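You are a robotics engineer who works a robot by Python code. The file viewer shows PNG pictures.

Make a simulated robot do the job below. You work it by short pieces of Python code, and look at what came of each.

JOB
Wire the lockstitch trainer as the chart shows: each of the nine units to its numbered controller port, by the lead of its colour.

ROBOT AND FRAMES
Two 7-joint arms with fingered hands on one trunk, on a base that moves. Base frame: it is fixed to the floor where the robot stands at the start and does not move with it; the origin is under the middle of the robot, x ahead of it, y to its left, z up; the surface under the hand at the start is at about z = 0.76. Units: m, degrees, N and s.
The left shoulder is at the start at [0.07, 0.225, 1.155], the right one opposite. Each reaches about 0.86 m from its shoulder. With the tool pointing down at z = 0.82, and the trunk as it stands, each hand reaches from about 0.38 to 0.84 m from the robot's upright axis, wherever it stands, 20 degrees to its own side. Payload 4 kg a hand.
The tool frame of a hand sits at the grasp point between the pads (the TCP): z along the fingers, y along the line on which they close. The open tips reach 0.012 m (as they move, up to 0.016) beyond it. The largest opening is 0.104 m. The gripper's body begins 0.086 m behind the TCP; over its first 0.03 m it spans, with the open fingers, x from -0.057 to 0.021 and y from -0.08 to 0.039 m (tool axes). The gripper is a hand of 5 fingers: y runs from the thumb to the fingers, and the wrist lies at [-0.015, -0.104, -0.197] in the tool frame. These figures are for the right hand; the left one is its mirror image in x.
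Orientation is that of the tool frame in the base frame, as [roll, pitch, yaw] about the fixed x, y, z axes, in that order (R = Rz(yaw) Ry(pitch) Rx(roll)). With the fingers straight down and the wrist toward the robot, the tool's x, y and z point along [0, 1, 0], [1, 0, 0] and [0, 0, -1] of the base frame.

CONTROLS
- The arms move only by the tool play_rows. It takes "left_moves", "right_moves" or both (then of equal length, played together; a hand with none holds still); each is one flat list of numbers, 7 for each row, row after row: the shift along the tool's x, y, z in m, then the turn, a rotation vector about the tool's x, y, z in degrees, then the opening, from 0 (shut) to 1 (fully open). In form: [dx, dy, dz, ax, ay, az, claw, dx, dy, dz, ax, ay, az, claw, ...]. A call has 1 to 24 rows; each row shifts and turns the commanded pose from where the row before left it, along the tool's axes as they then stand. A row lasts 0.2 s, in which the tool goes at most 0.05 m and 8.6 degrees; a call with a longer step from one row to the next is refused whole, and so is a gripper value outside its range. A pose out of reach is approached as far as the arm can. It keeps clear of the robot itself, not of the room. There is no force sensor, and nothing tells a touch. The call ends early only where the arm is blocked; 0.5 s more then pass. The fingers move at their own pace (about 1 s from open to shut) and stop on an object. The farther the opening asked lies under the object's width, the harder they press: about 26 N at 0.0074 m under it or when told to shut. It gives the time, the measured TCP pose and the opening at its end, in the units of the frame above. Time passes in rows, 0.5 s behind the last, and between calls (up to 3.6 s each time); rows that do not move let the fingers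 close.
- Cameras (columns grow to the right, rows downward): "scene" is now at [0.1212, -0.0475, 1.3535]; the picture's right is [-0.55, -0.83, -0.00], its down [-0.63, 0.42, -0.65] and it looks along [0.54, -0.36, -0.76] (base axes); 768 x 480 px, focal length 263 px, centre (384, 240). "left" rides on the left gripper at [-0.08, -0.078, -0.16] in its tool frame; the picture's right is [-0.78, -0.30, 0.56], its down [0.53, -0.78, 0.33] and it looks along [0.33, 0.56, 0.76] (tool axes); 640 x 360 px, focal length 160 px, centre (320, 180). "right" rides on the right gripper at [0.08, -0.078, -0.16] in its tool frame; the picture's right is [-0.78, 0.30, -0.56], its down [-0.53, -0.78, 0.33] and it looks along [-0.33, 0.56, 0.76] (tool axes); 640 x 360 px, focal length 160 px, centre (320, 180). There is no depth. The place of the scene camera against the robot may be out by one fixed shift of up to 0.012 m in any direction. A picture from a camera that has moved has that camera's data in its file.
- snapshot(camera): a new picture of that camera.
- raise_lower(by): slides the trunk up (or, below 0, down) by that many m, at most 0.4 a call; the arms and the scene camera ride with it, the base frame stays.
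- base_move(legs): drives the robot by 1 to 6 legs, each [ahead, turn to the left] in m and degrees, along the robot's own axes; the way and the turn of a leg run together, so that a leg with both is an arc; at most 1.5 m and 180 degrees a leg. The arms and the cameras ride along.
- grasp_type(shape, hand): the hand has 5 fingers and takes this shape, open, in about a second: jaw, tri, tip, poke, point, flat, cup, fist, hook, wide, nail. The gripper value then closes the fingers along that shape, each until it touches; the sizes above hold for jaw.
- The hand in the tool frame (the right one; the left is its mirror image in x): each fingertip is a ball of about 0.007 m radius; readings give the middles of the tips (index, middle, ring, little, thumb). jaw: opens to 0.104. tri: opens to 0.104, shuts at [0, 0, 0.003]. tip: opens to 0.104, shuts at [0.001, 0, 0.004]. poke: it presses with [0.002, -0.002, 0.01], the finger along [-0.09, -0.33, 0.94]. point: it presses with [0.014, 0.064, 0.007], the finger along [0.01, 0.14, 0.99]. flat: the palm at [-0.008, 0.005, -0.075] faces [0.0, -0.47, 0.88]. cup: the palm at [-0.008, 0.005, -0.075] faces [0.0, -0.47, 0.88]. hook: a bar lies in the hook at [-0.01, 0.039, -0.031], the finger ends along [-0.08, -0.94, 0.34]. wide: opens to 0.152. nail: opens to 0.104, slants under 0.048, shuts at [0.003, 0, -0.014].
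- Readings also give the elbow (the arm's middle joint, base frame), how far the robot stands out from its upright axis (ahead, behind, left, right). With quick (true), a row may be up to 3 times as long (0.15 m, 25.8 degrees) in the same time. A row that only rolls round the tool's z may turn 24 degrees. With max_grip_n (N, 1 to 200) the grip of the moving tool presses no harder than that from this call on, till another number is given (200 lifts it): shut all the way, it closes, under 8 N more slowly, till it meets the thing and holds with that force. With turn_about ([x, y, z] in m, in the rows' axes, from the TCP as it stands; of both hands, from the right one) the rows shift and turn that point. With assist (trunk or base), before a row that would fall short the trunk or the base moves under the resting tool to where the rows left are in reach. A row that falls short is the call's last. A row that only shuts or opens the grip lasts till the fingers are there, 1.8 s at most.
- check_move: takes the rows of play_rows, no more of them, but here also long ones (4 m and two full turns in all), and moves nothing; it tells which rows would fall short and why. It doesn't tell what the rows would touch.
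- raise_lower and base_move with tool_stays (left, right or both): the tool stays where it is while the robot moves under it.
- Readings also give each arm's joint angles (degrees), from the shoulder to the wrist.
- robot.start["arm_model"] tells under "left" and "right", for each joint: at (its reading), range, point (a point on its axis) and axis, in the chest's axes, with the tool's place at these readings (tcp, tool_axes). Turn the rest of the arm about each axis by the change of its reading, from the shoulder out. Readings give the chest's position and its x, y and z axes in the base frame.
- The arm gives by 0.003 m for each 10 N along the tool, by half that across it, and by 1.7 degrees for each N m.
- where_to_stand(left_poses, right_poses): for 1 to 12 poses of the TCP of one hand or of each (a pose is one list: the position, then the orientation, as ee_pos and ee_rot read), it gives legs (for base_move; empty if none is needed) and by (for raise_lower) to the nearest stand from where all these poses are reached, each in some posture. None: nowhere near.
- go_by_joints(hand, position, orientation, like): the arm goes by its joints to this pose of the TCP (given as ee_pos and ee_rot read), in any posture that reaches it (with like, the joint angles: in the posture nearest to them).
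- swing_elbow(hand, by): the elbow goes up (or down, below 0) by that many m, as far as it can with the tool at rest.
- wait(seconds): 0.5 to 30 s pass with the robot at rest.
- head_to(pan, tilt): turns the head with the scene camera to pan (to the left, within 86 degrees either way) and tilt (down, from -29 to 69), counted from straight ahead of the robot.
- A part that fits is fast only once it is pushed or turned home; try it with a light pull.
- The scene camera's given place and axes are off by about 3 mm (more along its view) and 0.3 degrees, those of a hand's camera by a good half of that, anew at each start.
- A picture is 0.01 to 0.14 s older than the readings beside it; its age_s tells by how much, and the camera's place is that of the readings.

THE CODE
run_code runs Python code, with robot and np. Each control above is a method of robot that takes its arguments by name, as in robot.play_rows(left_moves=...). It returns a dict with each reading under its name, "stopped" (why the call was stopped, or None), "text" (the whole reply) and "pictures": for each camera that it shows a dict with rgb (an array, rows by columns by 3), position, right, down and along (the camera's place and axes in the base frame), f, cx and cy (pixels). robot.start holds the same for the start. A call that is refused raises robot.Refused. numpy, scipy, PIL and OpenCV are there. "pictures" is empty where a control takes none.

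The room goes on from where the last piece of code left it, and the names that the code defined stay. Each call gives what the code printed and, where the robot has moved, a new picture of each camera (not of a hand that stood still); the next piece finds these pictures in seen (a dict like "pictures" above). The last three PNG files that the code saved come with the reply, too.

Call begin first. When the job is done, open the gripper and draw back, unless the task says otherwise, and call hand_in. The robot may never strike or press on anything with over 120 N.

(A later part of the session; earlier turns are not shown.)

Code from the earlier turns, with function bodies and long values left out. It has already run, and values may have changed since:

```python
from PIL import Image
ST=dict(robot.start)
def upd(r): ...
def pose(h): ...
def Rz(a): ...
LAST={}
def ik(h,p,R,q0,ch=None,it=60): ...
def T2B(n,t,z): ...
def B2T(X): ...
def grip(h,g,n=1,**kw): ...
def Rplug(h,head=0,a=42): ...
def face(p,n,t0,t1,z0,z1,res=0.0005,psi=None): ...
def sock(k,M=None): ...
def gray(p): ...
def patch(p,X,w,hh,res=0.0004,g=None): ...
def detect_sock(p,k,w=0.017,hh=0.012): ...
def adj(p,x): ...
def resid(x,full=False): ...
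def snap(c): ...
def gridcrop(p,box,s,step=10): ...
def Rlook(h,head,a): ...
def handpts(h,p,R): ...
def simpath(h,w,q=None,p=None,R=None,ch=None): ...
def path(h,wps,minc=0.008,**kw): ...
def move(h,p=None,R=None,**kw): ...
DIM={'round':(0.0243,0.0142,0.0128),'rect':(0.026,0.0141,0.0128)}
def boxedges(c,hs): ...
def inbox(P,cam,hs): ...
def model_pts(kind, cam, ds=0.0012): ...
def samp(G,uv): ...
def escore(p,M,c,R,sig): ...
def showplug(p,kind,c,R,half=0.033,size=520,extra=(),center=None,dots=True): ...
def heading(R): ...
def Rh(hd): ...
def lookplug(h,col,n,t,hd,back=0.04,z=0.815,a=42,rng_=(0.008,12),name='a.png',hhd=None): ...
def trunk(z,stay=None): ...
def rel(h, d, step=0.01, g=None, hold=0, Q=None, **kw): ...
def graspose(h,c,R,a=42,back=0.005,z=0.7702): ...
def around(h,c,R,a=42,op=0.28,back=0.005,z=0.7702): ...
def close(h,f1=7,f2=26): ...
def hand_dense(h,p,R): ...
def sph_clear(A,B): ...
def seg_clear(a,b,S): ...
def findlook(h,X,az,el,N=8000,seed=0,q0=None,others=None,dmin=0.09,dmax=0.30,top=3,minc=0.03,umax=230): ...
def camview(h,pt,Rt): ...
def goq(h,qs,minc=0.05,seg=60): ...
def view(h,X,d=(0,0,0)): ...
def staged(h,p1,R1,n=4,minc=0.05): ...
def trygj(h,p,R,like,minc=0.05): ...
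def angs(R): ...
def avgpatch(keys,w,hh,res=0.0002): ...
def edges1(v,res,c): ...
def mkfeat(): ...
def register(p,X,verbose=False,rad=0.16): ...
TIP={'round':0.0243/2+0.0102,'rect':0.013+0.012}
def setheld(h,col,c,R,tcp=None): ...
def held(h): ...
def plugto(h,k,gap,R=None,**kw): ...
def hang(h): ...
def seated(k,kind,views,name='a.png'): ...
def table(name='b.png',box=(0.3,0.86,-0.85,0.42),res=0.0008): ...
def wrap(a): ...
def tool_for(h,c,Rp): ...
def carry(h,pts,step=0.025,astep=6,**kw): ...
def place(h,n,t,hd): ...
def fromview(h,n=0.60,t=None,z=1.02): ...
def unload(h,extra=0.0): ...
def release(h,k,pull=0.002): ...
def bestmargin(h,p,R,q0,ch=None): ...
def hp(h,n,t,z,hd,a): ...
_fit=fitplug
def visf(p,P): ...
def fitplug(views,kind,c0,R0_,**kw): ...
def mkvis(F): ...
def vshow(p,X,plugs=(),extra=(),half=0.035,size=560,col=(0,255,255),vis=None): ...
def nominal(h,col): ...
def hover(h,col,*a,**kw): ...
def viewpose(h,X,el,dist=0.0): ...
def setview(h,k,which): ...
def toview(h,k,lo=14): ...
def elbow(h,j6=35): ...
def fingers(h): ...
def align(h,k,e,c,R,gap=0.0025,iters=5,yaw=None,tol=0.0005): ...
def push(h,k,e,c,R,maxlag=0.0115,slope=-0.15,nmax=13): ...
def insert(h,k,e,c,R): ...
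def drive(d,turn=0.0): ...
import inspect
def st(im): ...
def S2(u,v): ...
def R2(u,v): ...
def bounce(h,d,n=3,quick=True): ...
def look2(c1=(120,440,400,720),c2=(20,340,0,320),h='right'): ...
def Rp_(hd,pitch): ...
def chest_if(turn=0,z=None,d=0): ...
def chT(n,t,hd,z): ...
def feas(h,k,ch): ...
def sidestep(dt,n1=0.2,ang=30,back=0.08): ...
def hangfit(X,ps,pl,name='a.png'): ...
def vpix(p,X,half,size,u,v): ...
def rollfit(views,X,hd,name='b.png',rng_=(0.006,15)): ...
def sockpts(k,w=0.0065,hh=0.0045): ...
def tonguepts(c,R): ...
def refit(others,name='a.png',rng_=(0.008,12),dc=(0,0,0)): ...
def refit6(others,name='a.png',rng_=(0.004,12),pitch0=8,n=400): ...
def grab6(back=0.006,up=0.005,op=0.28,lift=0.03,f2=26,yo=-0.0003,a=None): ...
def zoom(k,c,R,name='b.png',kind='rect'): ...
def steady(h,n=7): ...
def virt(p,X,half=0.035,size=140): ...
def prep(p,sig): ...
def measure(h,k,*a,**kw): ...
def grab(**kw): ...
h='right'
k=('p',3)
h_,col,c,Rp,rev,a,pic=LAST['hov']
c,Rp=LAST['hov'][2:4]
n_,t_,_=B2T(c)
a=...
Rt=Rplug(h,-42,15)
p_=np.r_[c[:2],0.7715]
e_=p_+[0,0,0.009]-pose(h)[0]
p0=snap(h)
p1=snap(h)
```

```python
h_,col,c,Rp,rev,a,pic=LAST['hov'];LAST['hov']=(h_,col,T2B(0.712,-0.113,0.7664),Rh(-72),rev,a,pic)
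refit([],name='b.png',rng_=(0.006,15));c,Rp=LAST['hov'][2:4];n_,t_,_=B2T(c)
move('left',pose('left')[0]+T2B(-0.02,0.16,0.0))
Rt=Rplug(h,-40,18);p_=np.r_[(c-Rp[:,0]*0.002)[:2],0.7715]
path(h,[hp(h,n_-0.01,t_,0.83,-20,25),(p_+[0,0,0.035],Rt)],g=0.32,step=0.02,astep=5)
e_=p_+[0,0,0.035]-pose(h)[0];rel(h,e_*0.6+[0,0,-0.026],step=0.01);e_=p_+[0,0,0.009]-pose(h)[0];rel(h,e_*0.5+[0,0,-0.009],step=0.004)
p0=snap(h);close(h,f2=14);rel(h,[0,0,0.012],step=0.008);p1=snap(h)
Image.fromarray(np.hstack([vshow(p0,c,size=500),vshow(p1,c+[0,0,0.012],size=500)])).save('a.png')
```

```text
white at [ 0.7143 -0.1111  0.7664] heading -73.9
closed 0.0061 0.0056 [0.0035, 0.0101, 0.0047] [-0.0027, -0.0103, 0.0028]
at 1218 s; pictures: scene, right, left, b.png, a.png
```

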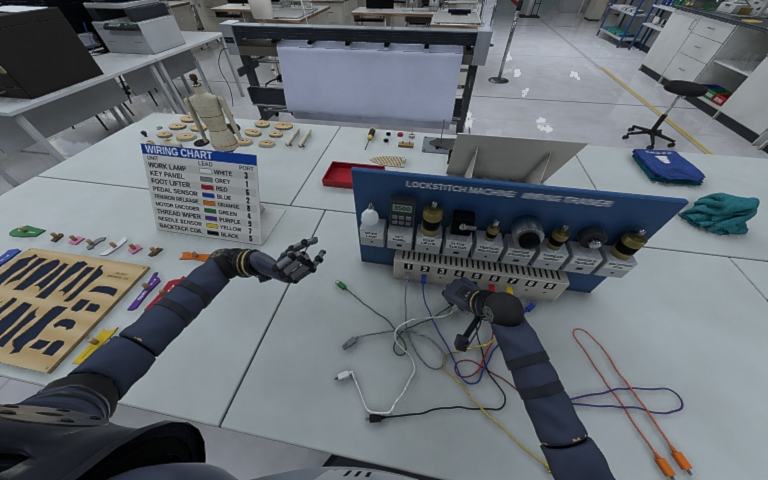

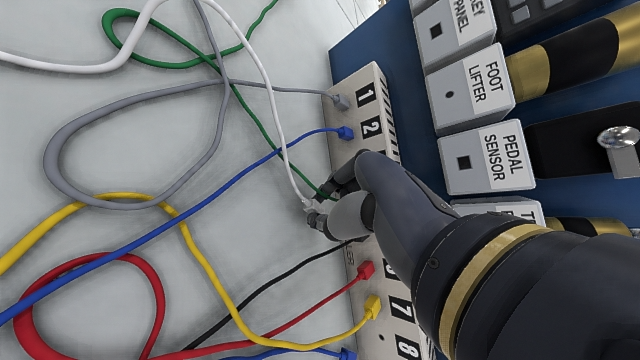

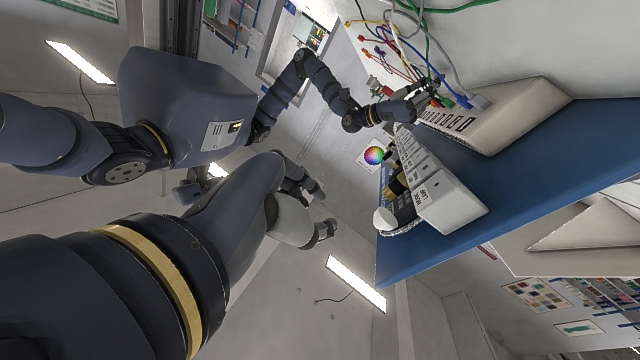

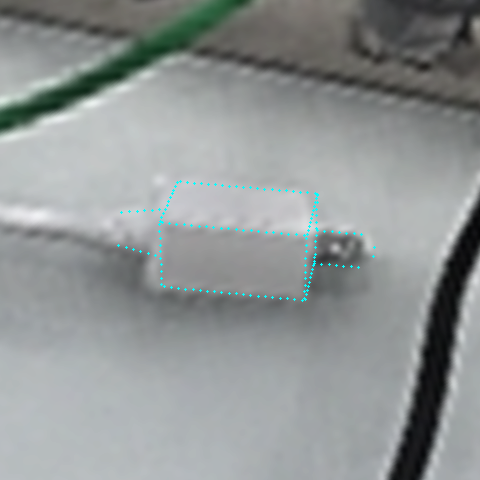

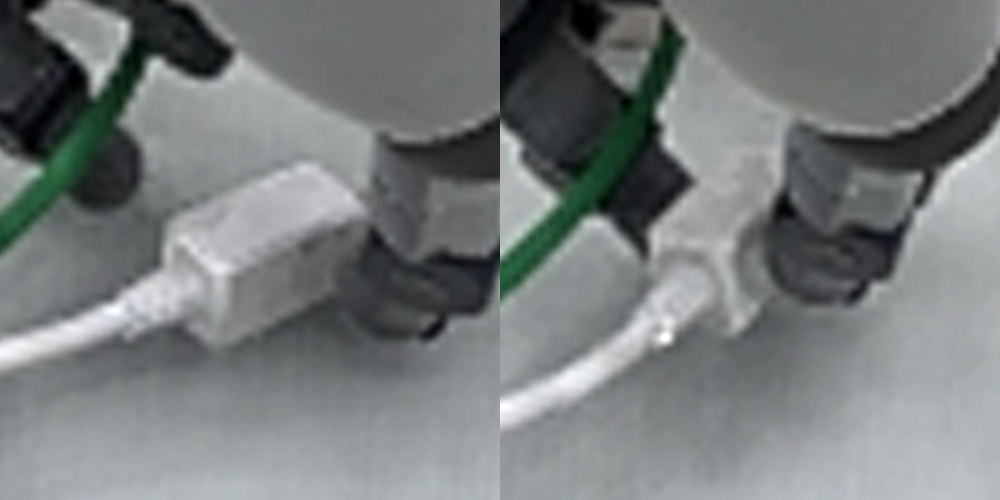

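```python
rel(h,T2B(-0.04,-0.003,-0.004),step=0.008)
rel(h,[0,0,0.7708-pose(h)[0][2]],step=0.004)
for g in(0.16,0.22,0.28): grip(h,g,n=1)
rel(h,[0,0,0.06],step=0.008)
hover(h,'white',0.68,-0.115,-10,fwd=0.015,via=False,rng_=(0.002,3))
h_,col,c,Rp,rev,a,pic=LAST['hov'];LAST['hov']=(h_,col,T2B(0.68,-0.115,0.7664),Rh(-75),rev,a,pic)
refit([],name='b.png',rng_=(0.012,20))
```

```text
white at [ 0.6827 -0.118   0.7664] heading -7.8 q [2.8, 31.4, -31.2, 110.2, -150.1, 41.1, 121.7]
white at [ 0.675  -0.1084  0.7664] heading -65.0
at 1228 s; pictures: scene, right, a.png, b.png
```

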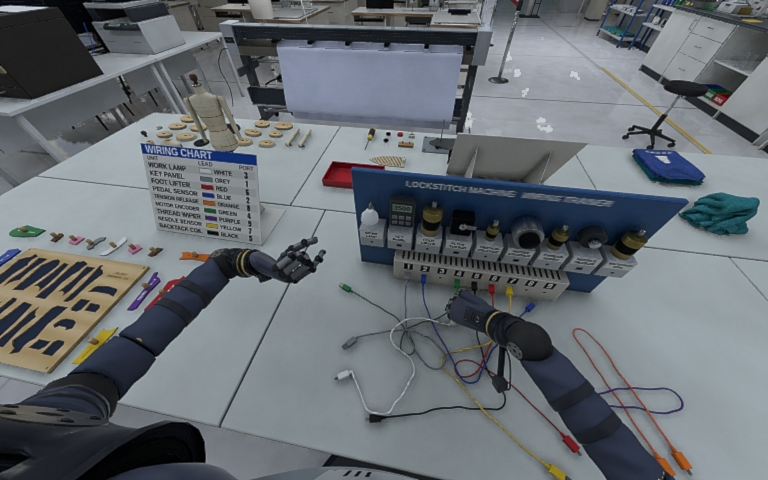

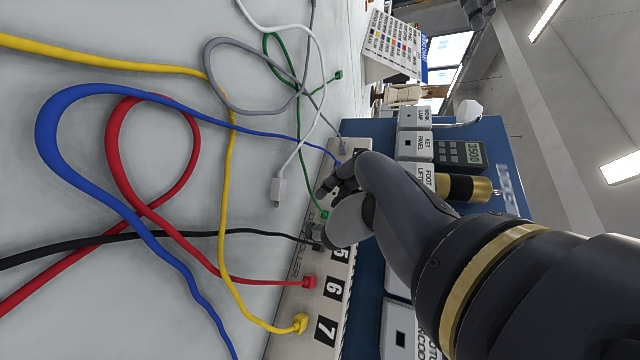

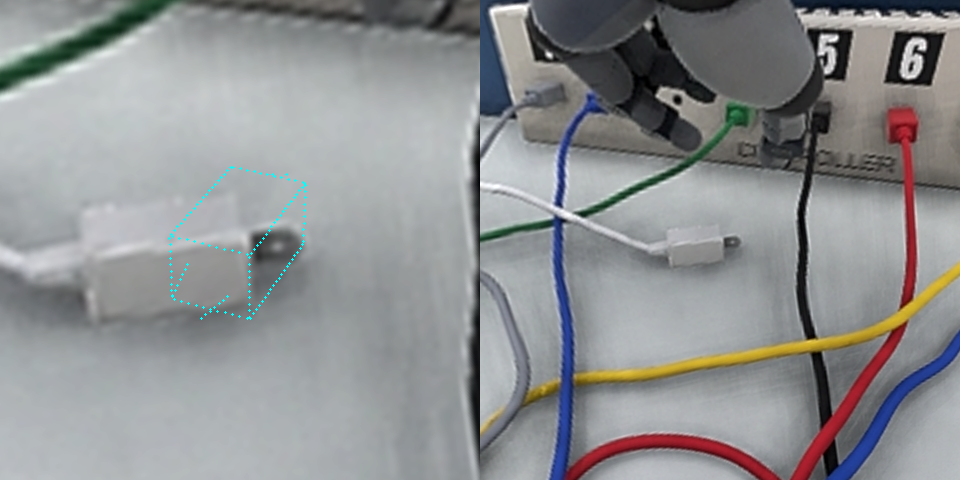

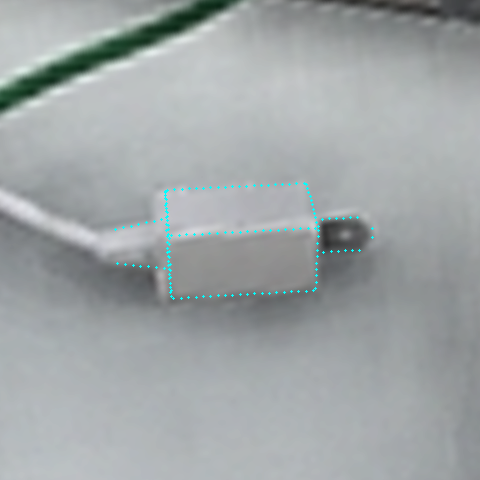

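```python
c,Rp=LAST['hov'][2:4];n_,t_,_=B2T(c)
for hd in(-25,-32,-38,-45):
    for a in(34,42):
        w=[hp(h,n_,t_,0.81,hd,a),hp(h,n_,t_,0.772,hd,a)]
        q,e_,m,res=simpath(h,w);print(hd,a,np.round(q),round(e_,3),round(m))
for tr in(-10,-20):
  for hd in(-45,-55,-65):
    ch=chest_if(tr);q,e_=ik(h,*hp(h,n_,t_,0.772,hd,42),np.array(ST['right_joint angles']),ch,it=100);print('turn',tr,hd,np.round(q),round(e_,3))
```

```text
-25 34 [  -6.   12.  -19.  107. -162.   49.  123.] 0.02 2
-25 42 [ -14.  -10.   -3.  107. -162.   46.   89.] 0.043 2
-32 34 [ -11.   -6.   -7.  108. -162.   51.  110.] 0.072 2
-32 42 [ -15.  -21.    4.  107. -162.   44.   82.] 0.055 2
-38 34 [ -12.  -21.    4.  108. -162.   51.   98.] 0.116 2
-38 42 [ -15.  -21.    5.  107. -162.   40.   87.] 0.072 2
-45 34 [ -13.  -21.    3.  109. -162.   48.  105.] 0.143 2
-45 42 [ -15.  -21.    8.  107. -162.   36.   89.] 0.09 2
turn -10 -45 [ -14.  -21.   -0.  101. -162.   36.   89.] 0.069
turn -10 -55 [ -14.  -21.    7.  101. -162.   31.   86.] 0.121
turn -10 -65 [   8.   12.  -52.  110. -162.   72.  170.] 0.315
turn -20 -45 [ -13.  -21.   -9.   94. -162.   36.   92.] 0.087
turn -20 -55 [ -15.  -21.   -0.   95. -162.   30.   86.] 0.132
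turn -20 -65 [  16.    7.  -63.  101. -162.   69.  170.] 0.291
at 1228 s; pictures: none, as the robot has not moved
```

```python
Rt=Rplug(h,-42,15);p_=np.r_[(c-Rp[:,0]*0.002)[:2],0.7715]
path(h,[hp(h,n_-0.005,t_,0.82,-20,25),(p_+[0,0,0.035],Rt)],g=0.28,step=0.02,astep=5)
e_=p_+[0,0,0.035]-pose(h)[0];rel(h,e_*0.6+[0,0,-0.026],step=0.01);e_=p_+[0,0,0.009]-pose(h)[0];rel(h,e_*0.5+[0,0,-0.009],step=0.004)
p0=snap(h);close(h,f2=14);rel(h,[0,0,0.02],step=0.008);p1=snap(h)
Image.fromarray(np.hstack([vshow(p0,c,size=500),vshow(p1,c+[0,0,0.02],size=500)])).save('a.png')
w=[hp(h,0.68,-0.08,0.83,-25,15),hp(h,0.68,0.05,0.83,-5,15),hp(h,0.70,0.10,0.80,0,15),hp(h,0.715,0.10,0.775,0,15)]
q,e_,m,res=simpath(h,w);print(np.round(q),round(e_,3),round(m),res['trainer'],B2T(pose('left')[0]))
```

```text
closed 0.0158 0.0072 [0.0007, 0.0108, 0.0037] [-0.0016, -0.0111, 0.0036]
[  28.    0.  -42.   73. -140.   61.  120.] 0.0 6 0.03437206755098533 [0.6786 0.2391 1.0093]
at 1235 s; pictures: scene, right, a.png
```

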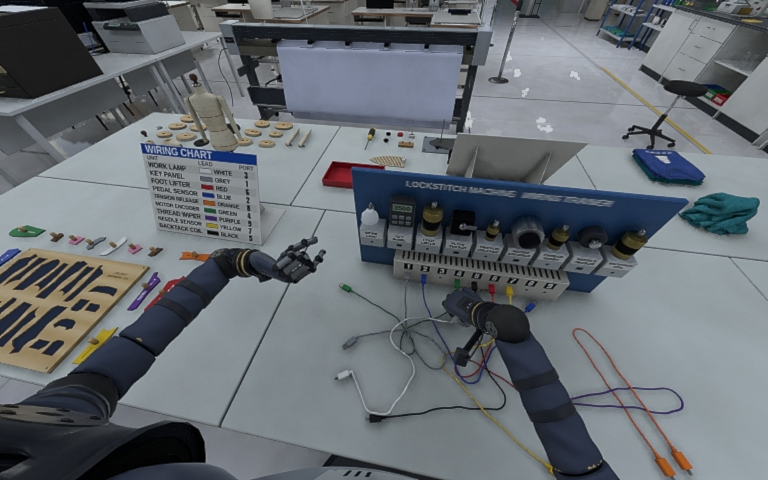

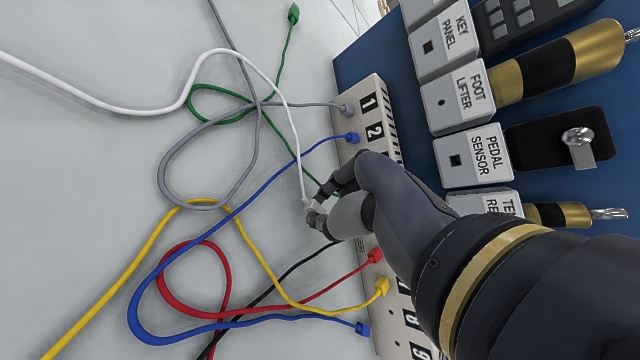

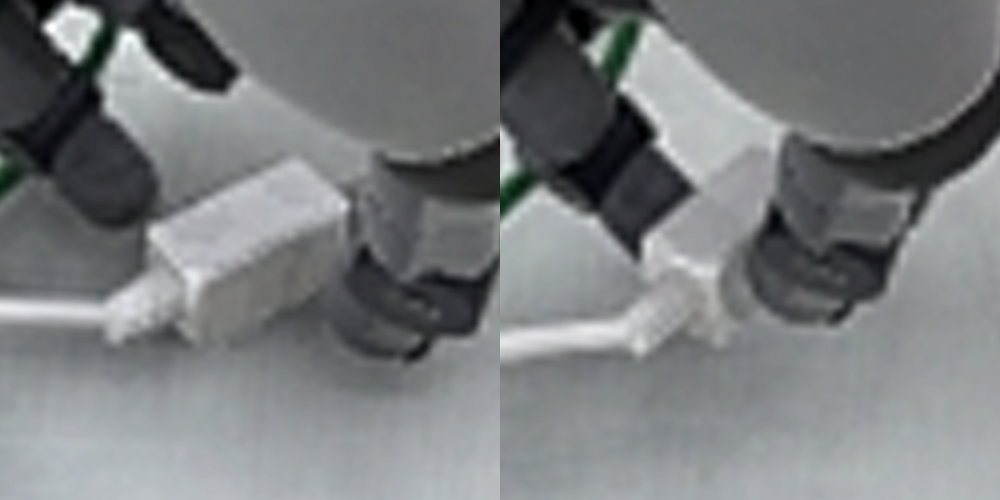

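```python
path(h,w[:3]+[hp(h,0.715,0.10,0.781,0,15)],step=0.015,astep=5)
rel(h,[0,0,0.7715-pose(h)[0][2]],step=0.004)
for g in(0.1,0.16,0.22,0.27): grip(h,g,n=1)
rel(h,[0,0,0.04],step=0.01)
hover(h,'white',0.715,0.10,0,fwd=0.015,via=False,rng_=(0.012,30))
```

```text
white at [0.7209 0.1116 0.7664] heading -6.2 q [26.8, 10.4, -57.8, 88.9, -161.6, 42.1, 135.3]
at 1246 s; pictures: scene, right, a.png
```

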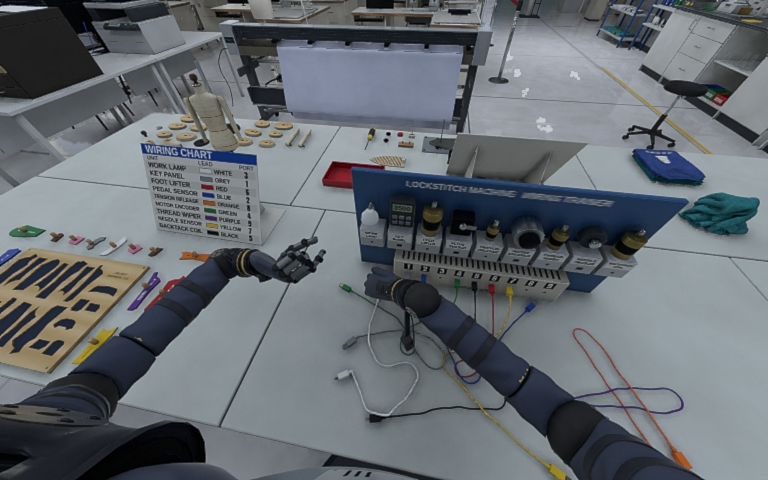

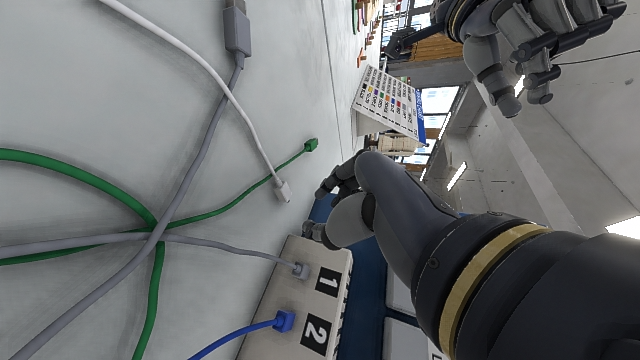

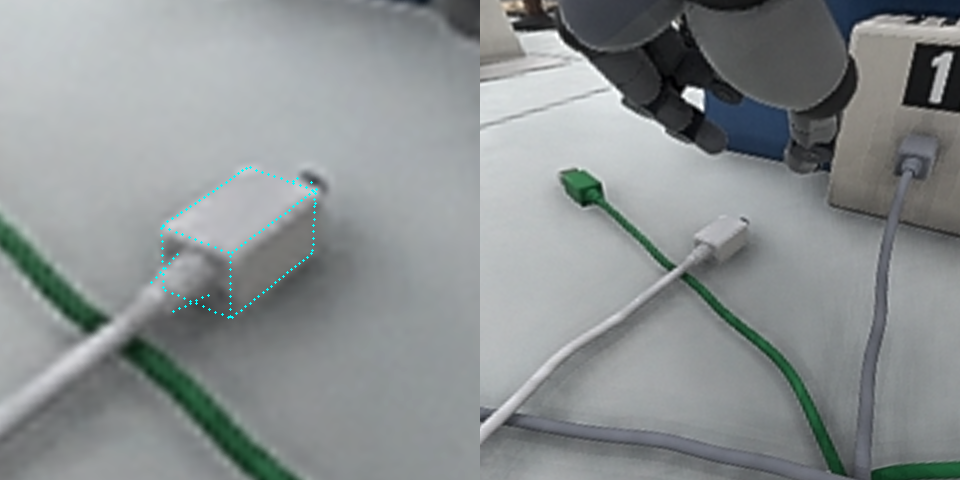

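```python
c=LAST['hov'][2]
pv,Rv=viewpose('left',c,30,0.06);print(sph_clear(hand_dense('left',pv,Rv),hand_dense('right',*pose('right'))))
move('left',pv,Rv,step=0.025)
pl=snap('left');refit6([pl],name='b.png',pitch0=2)
```

```text
0.03900910012345657
white at [0.7199 0.1111 0.7671] ypr [-4.6 -0.4  2.4]
at 1247 s; pictures: scene, left, b.png
```

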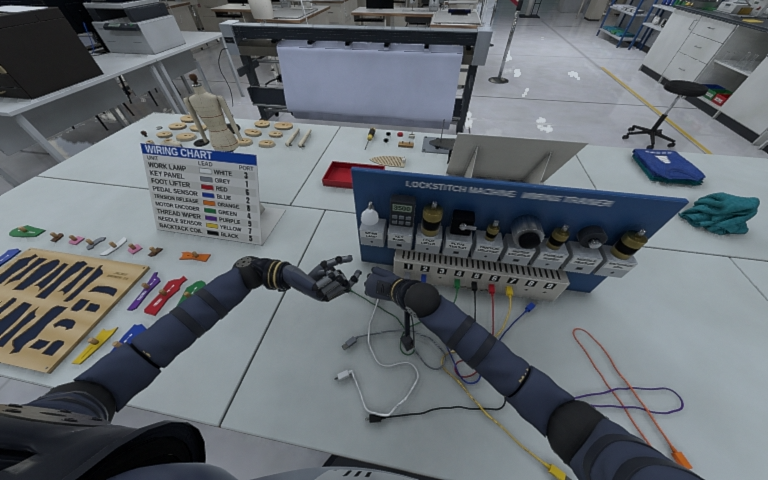

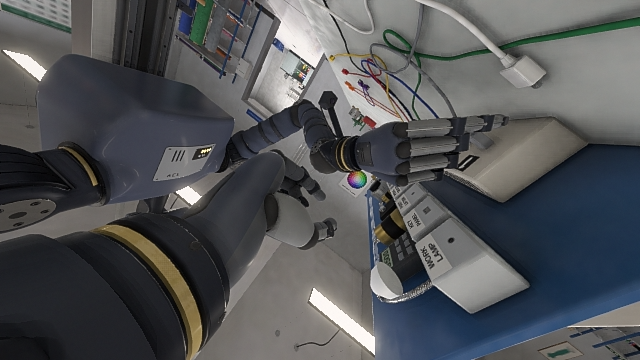

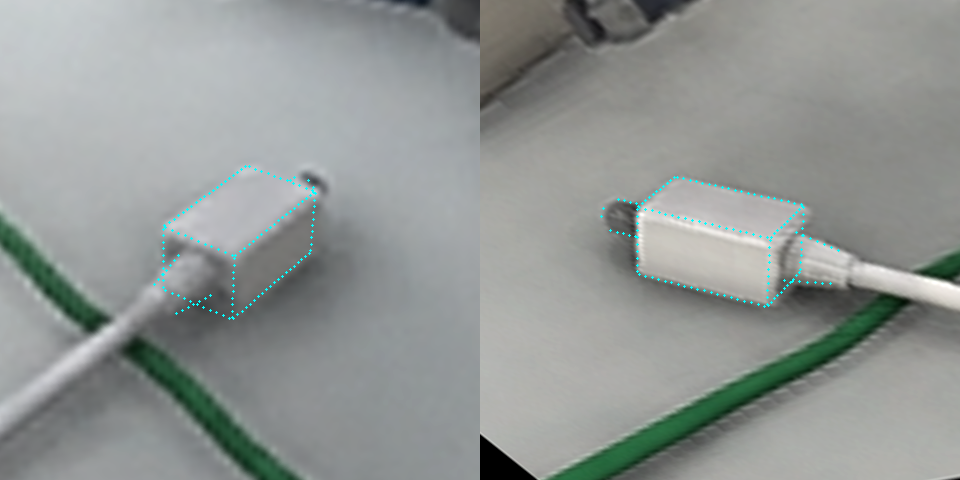

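```python
DIM0=dict(DIM)
h_,col,c,Rp,rev,a,pic=LAST['hov']
for dims in[(0.0243,0.0142,0.0128),(0.0243,0.0128,0.0142),(0.026,0.0142,0.0128),(0.026,0.0128,0.0142)]:
    DIM['round']=dims;vs=[virt(p,c,0.04,110) for p in(pic,pl)]
    c1,R1=_fit(vs,'round',c,Rp,free=range(6),rng_=(0.002,5),n=150,prior=3)
    print(dims,round(sum(escore(v,model_pts('round',R1.T@(v['position']-c1)),c1,R1,0.7) for v in vs)),np.round(B2T(c1),4),angs(R1))
Image.fromarray(np.hstack([vshow(p,c,[('round',c1,R1)],half=0.03,size=560) for p in(pic,pl)])).save('b.png')
DIM['round']=DIM0['round']
```

```text
(0.0243, 0.0142, 0.0128) 793 [0.7195 0.1112 0.7672] [-5.1 -0.4  3. ]
(0.0243, 0.0128, 0.0142) 761 [0.7196 0.1111 0.7671] [-5.4 -0.3  7. ]
(0.026, 0.0142, 0.0128) 820 [0.7196 0.1109 0.7671] [-5.8  0.3  2.6]
(0.026, 0.0128, 0.0142) 799 [0.7197 0.1109 0.7671] [-5.8  0.4  7.1]
at 1247 s; pictures: b.png
```

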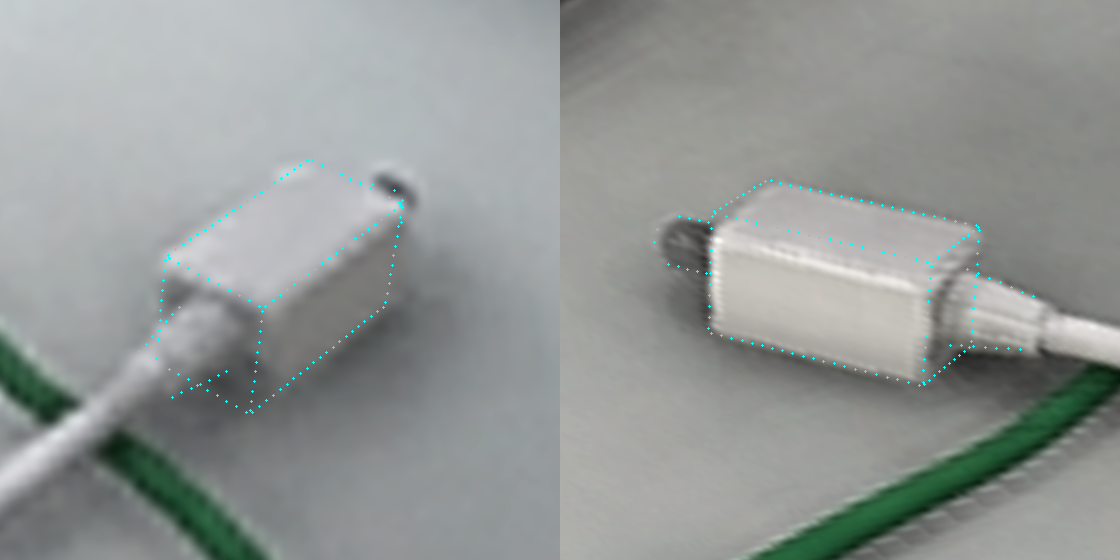

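```python
src=inspect.getsource(model_pts).replace('L/2+0.0085','L/2+0.0078').replace('L/2+0.0102','L/2+0.0094');exec(src)
DIM['round']=(0.026,0.0142,0.0128);TIP['round']=0.0224
LAST['hov']=(h_,col,T2B(0.7196,0.1109,0.7668),Rh(-2),rev,a,pic)
move('left',pose('left')[0]+T2B(0,0.1,0.03))
grab6(back=0.006,f2=20)
```

```text
UNSAFE right [  22.    7.  -55.   89. -162.   43.  135.] e 0.0327 m 2 {'table': 0.058, 'trainer': 0.065}
Traceback (most recent call last):
  File "code184", line 6, in <module>
    grab6(back=0.006,f2=20)
    ~~~~~^^^^^^^^^^^^^^^^^^
  File "code142", line 13, in grab6
    move(h,p+[0,0,0.03],Rt,g=op,step=0.02)
    ~~~~^^^^^^^^^^^^^^^^^^^^^^^^^^^^^^^^^^
  File "code31", line 31, in move
    def move(h,p=None,R=None,**kw): return path(h,[(p,R)],**kw)
                                           ~~~~^^^^^^^^^^^^^^^^
  File "code31", line 29, in path
    print('UNSAFE',h,np.round(q),'e %.4f m %.0f'%(e,m),{k:round(float(v),3) for k,v in res.items() if v<0.1});raise Short()
                                                                                                              ^^^^^^^^^^^^^
Short
at 1248 s; pictures: scene, left
```

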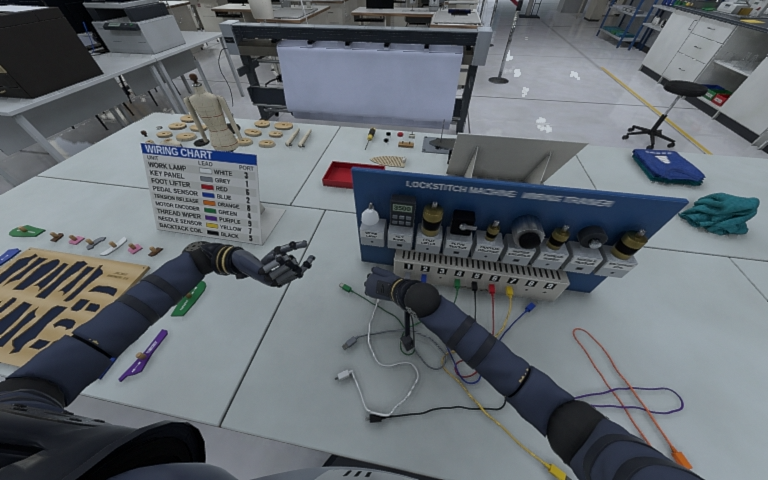

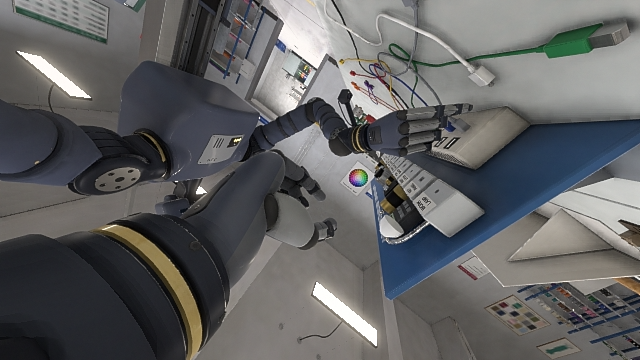

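```python
rel(h,[0,0,0],Q=Rz(4));trunk(1.18,'both');print(ST['right_joint angles'],ST['left_joint angles'])
LAST['hov']=(h_,col,T2B(0.7196,0.1109,0.7668),Rh(1),rev,a,pic)
grab6(back=0.006,f2=20)
```

```text
[33.1, 13.1, -57.9, 97.5, -153.0, 50.6, 133.7] [2.7, 59.9, -7.6, 99.8, -27.8, 74.6, -16.3]
around err mm [ 0.1  0.5 -0.5]
closed 0.0087 0.0084 [0.0021, 0.0103, 0.0046] [-0.0008, -0.0131, 0.0023]
0.0089 [0.0012, 0.0105, 0.0053] [-0.0008, -0.0131, 0.0023]
at 1257 s; pictures: scene, right, a.png
```

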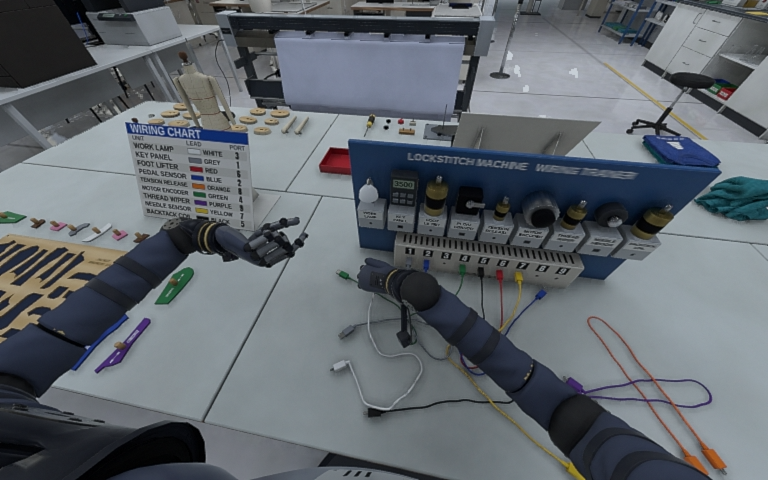

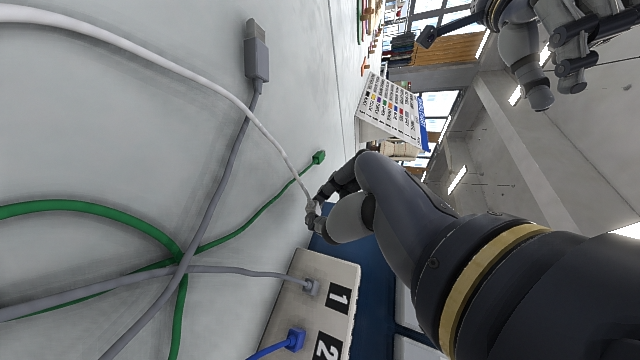

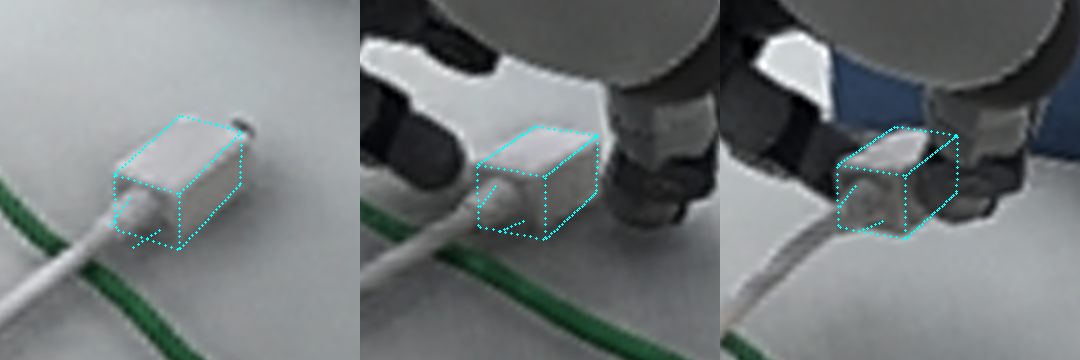

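```python
carry(h,[(0.71,0.09,0.835,0),(0.71,-0.059,0.835,0)],step=0.015);elbow(h)
plugto(h,k,0.009,step=0.012,minc=0.002)
toview('left',k,lo=20)
e,c,R=measure(h,k,name='a.png',both=True);print(ST['right_grip_width'],ST['right_fingertips'][0],ST['right_fingertips'][4])
```

```text
white ('p', 3) tip [-10.8  -1.9  -1.2] ypr [-2.4  0.4  1.2] hand [-0.2 -0.1  0.3] tool [ 0.3 -1.6  7.8] j6 42.6
0.0092 [0.0008, 0.0104, 0.004] [0.0009, -0.0129, 0.0025]
at 1266 s; pictures: scene, right, left, a.png
```

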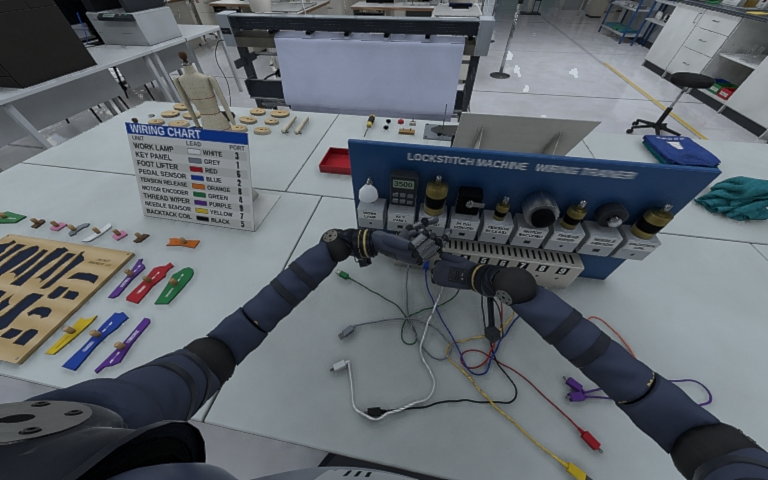

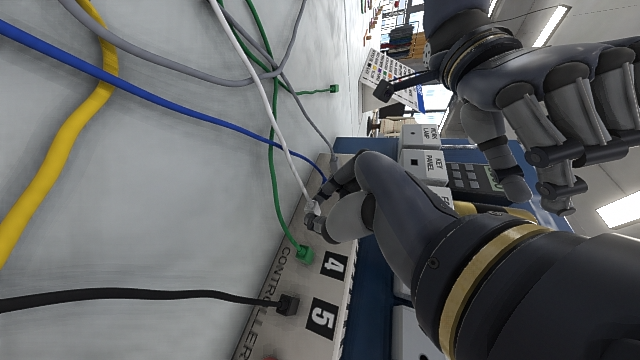

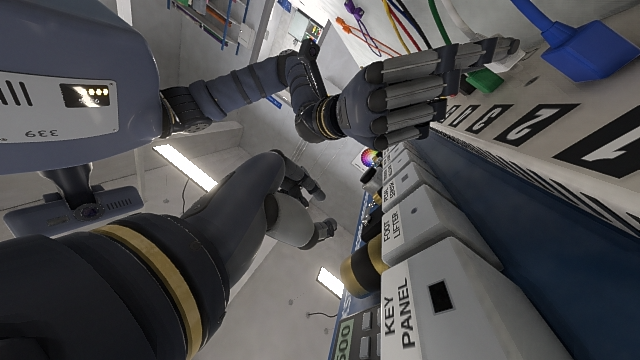

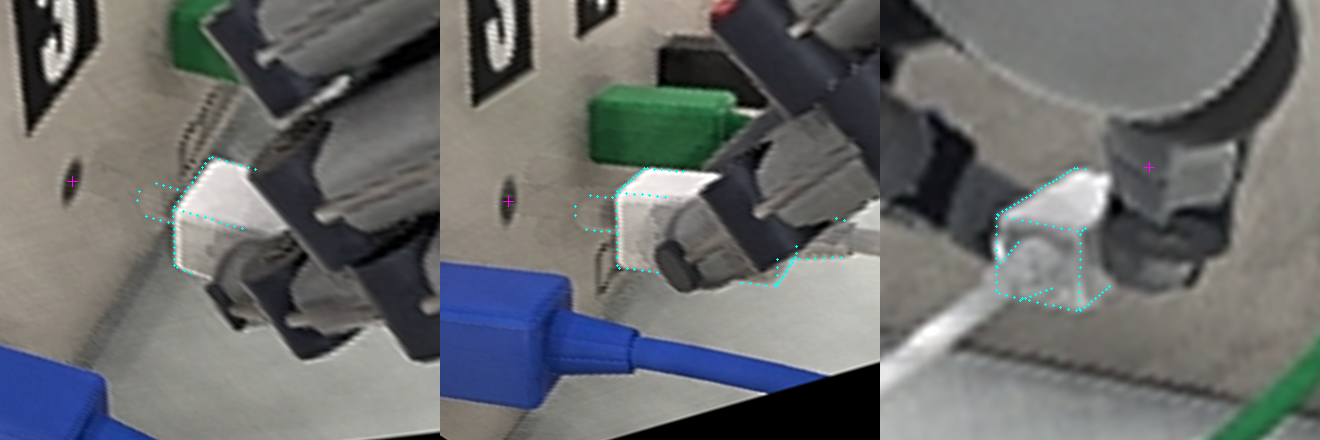

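```python
e,c,R=align(h,k,e,c,R,gap=0.003,iters=4)
zoom(k,c,R,'c.png',kind='round')
if max(abs(e[1]),abs(e[2]))<0.001:
    e,c,R,ok=push(h,k,e,c,R);print(ok,ST['right_grip_width'],ST['right_fingertips'][0],ST['right_fingertips'][4])
```

```text
white ('p', 3) tip [-3.2 -1.6 -0.2] ypr [-1.7 -0.   0.8] hand [ 2.  -0.5  0.3] tool [-0.6 -1.4  6.4] j6 41.1
white ('p', 3) tip [-3.   0.5  0. ] ypr [0.6 0.6 1.1] hand [ 3.2 -0.6  0.2] tool [ 0.9 -1.6  7.9] j6 40.7
  cmd 2.5 depth 1.0 rear [-0.6 -0.2] [ 0.3 -0.4  1.3]
  cmd 4.0 depth 2.4 rear [-0.5  0.4] [0.2 0.7 0.8]
  cmd 7.0 depth 3.5 rear [ 0.2 -0.2] [ 0.4 -0.2 -0.3]
  cmd 10.0 depth 4.4 rear [ 0.4 -0.8] [ 0.7 -1.5 -0.6]
  cmd 13.0 depth 4.5 rear [ 0.6 -1. ] [-0.8 -2.2  0. ]
  cmd 16.0 depth 5.9 rear [ 1.5 -1.3] [-1.4 -2.8  0.3]
  cmd 19.0 depth 9.6 rear [ 1.1 -0.3] [-1.9 -1.3  1.2]
  cmd 22.0 depth 9.9 rear [0.1 0.2] [-0.9  0.4  2. ]
True 0.0089 [0.0004, 0.011, 0.0032] [0.0034, -0.0132, 0.003]
at 1277 s; pictures: scene, right, left, a.png, c.png, b.png
```

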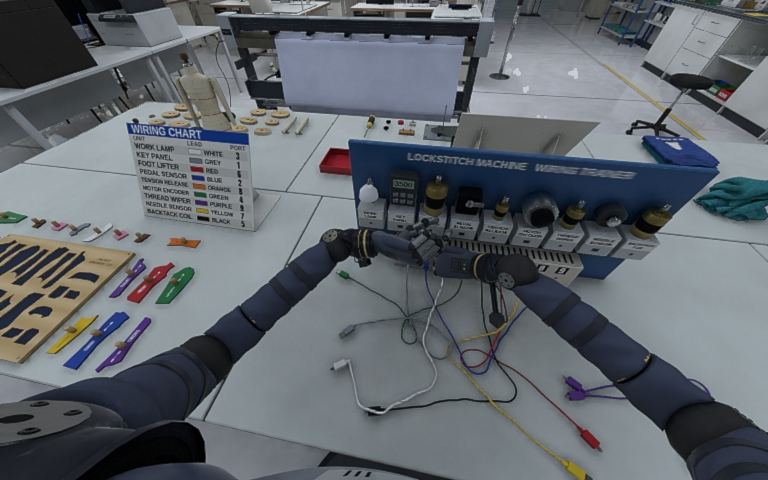

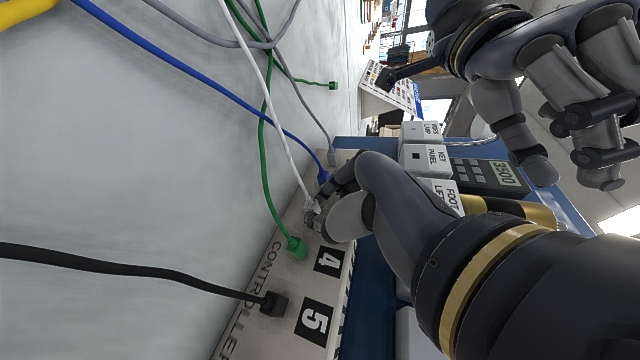

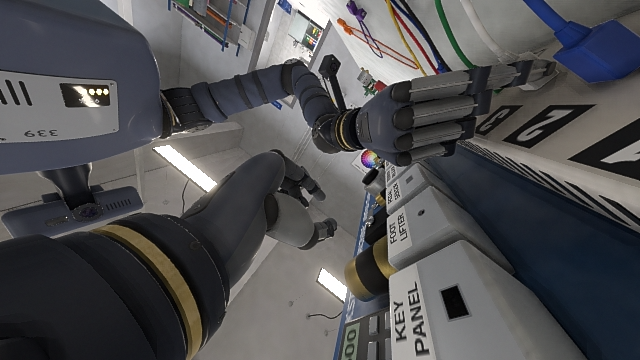

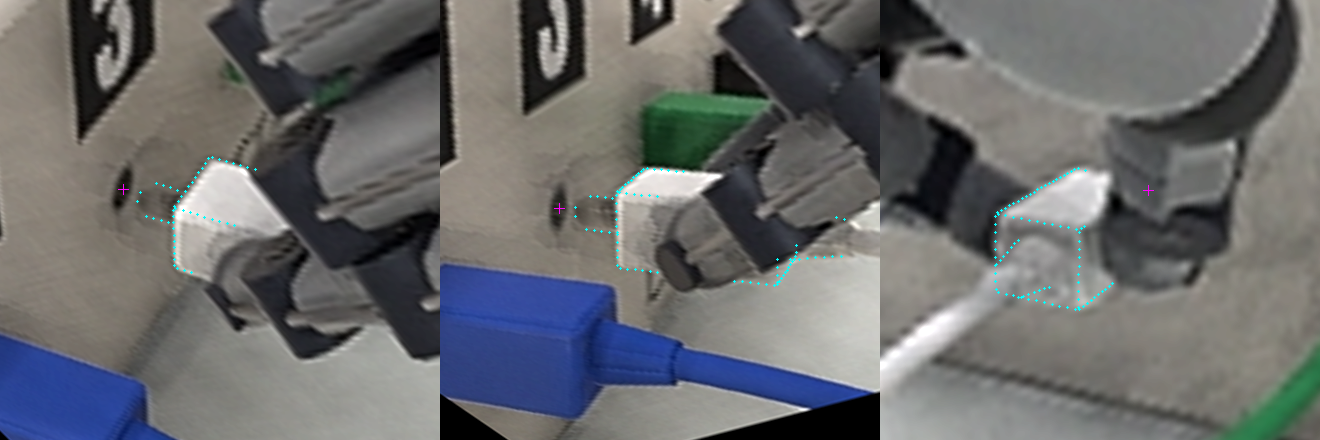

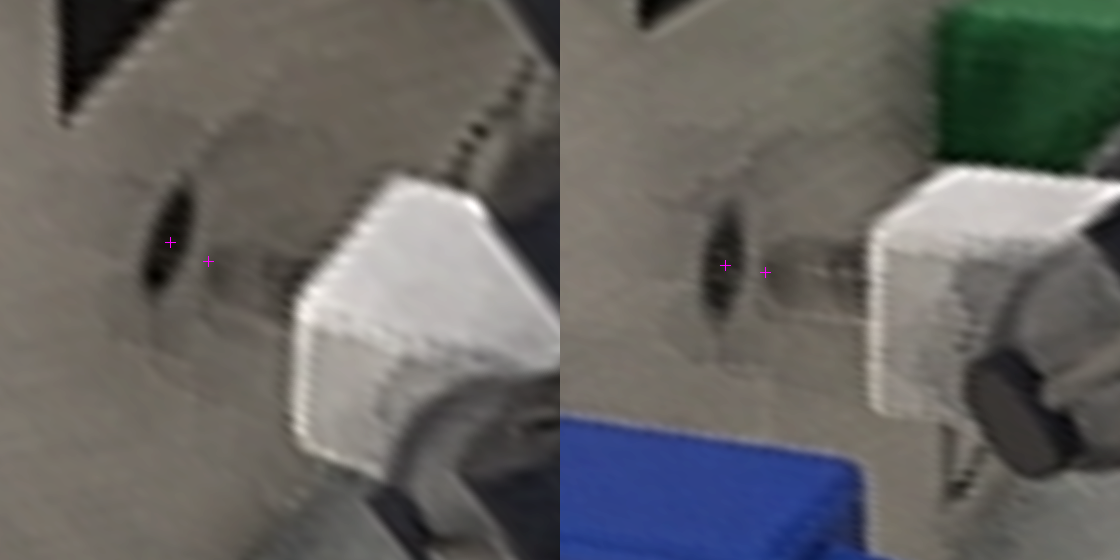

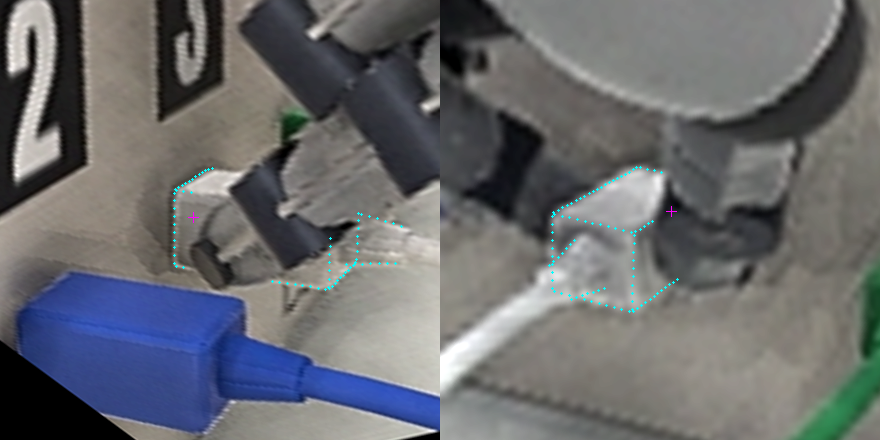

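```python
release(h,k)
move('right',T2B(0.62,-0.15,0.95),Rplug('right',15,42))
move('left',pose('left')[0]+T2B(-0.05,0.12,0.0))
trunk(1.30,'both')
move('left',T2B(0.66,0.40,0.98),Rplug('left',-15,45))
move('right',T2B(0.62,-0.42,1.0),Rplug('right',20,42))
upd(robot.head_to(pan=0,tilt=50))
ps=table('b.png',box=(0.3,0.86,-0.65,0.42),res=0.0007);print(ST['left_joint angles'],ST['right_joint angles'])
```

```text
white ('p', 3) tip [ 9.9 -0.3  0.1] ypr [-0.9 -0.1  2.4] hand [ 3.6 -0.3  0.4] tool [ 1.6 -1.2  6.7] j6 40.6
('p', 3) seated: gap mm -0.4 [-0.1  0.1] [-0.6 -0.3  1.5]
[-13.9, 86.3, -13.1, 98.9, -32.0, 44.2, 28.0] [9.0, 97.1, -42.3, 95.6, -18.9, 54.2, 15.4]
at 1294 s; pictures: scene, right, left, c.png, b.png
```

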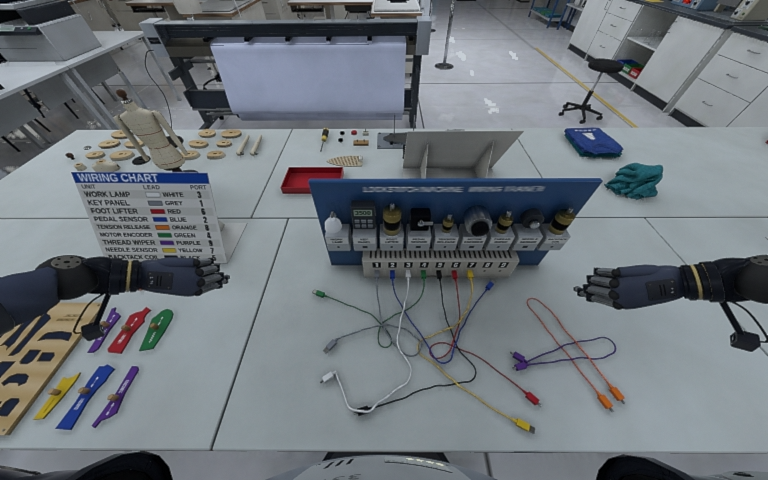

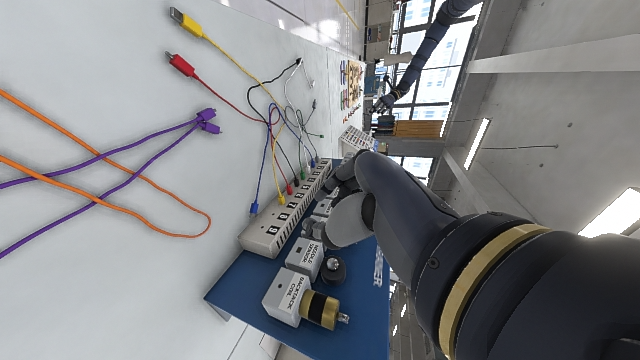

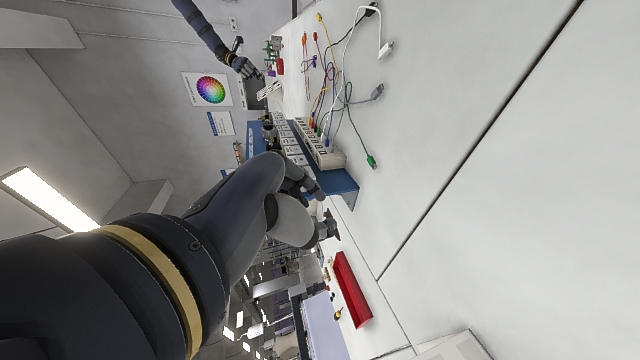

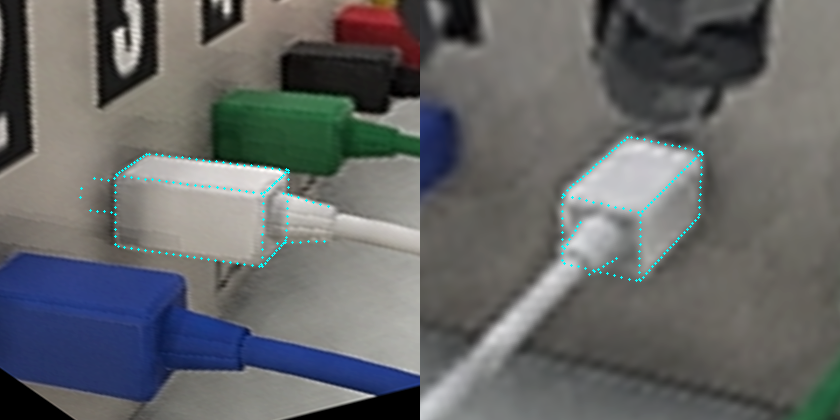

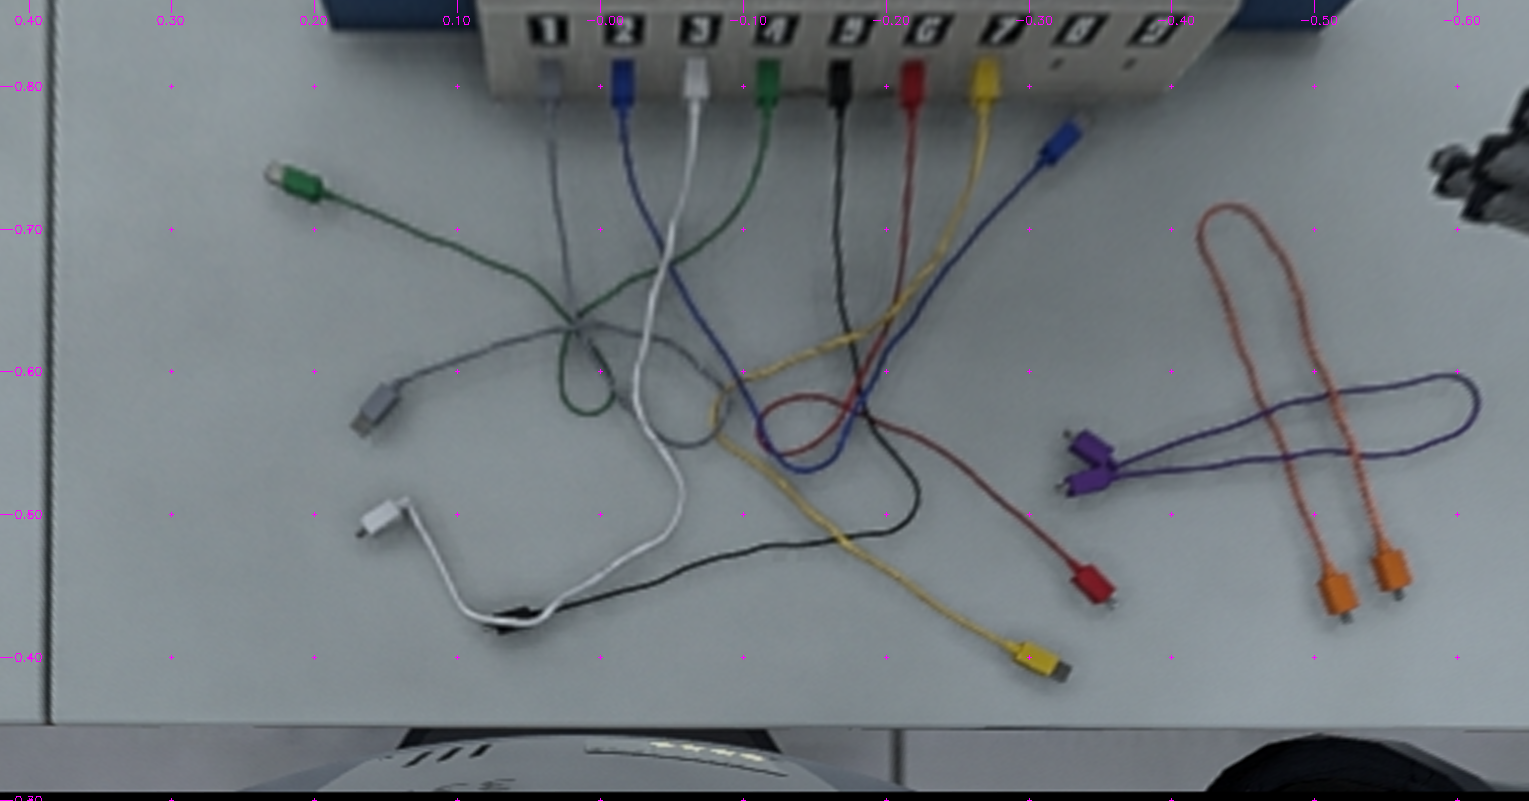

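```python
h='right'
def feasw(h,w,ch=None):
    q,e_,m,res=simpath(h,w,ch=ch);print(np.round(q),round(e_,3),round(m),{k_:round(float(v),3) for k_,v in res.items() if v<0.06});return e_<0.003 and min(res.values())>0.008
w=[hp(h,0.55,-0.1,0.98,50,42),hp(h,0.5,0.1,0.92,100,42),hp(h,0.48,0.175,0.875,125,42),hp(h,0.48,0.175,0.815,125,42),hp(h,0.497,0.152,0.772,125,42)]
if feasw(h,w):
    path(h,w[:2]);hover(h,'white',0.493,0.157,125,fwd=0.025)
```

```text
[ 43. -15. -82.  35. -88.  95.  -2.] 0.0 8 {'table': 0.028}
white at [0.492  0.1544 0.7664] heading 126.6 q [46.4, -13.6, -86.7, 46.1, -80.9, 92.7, 8.5]
at 1300 s; pictures: scene, right, a.png
```

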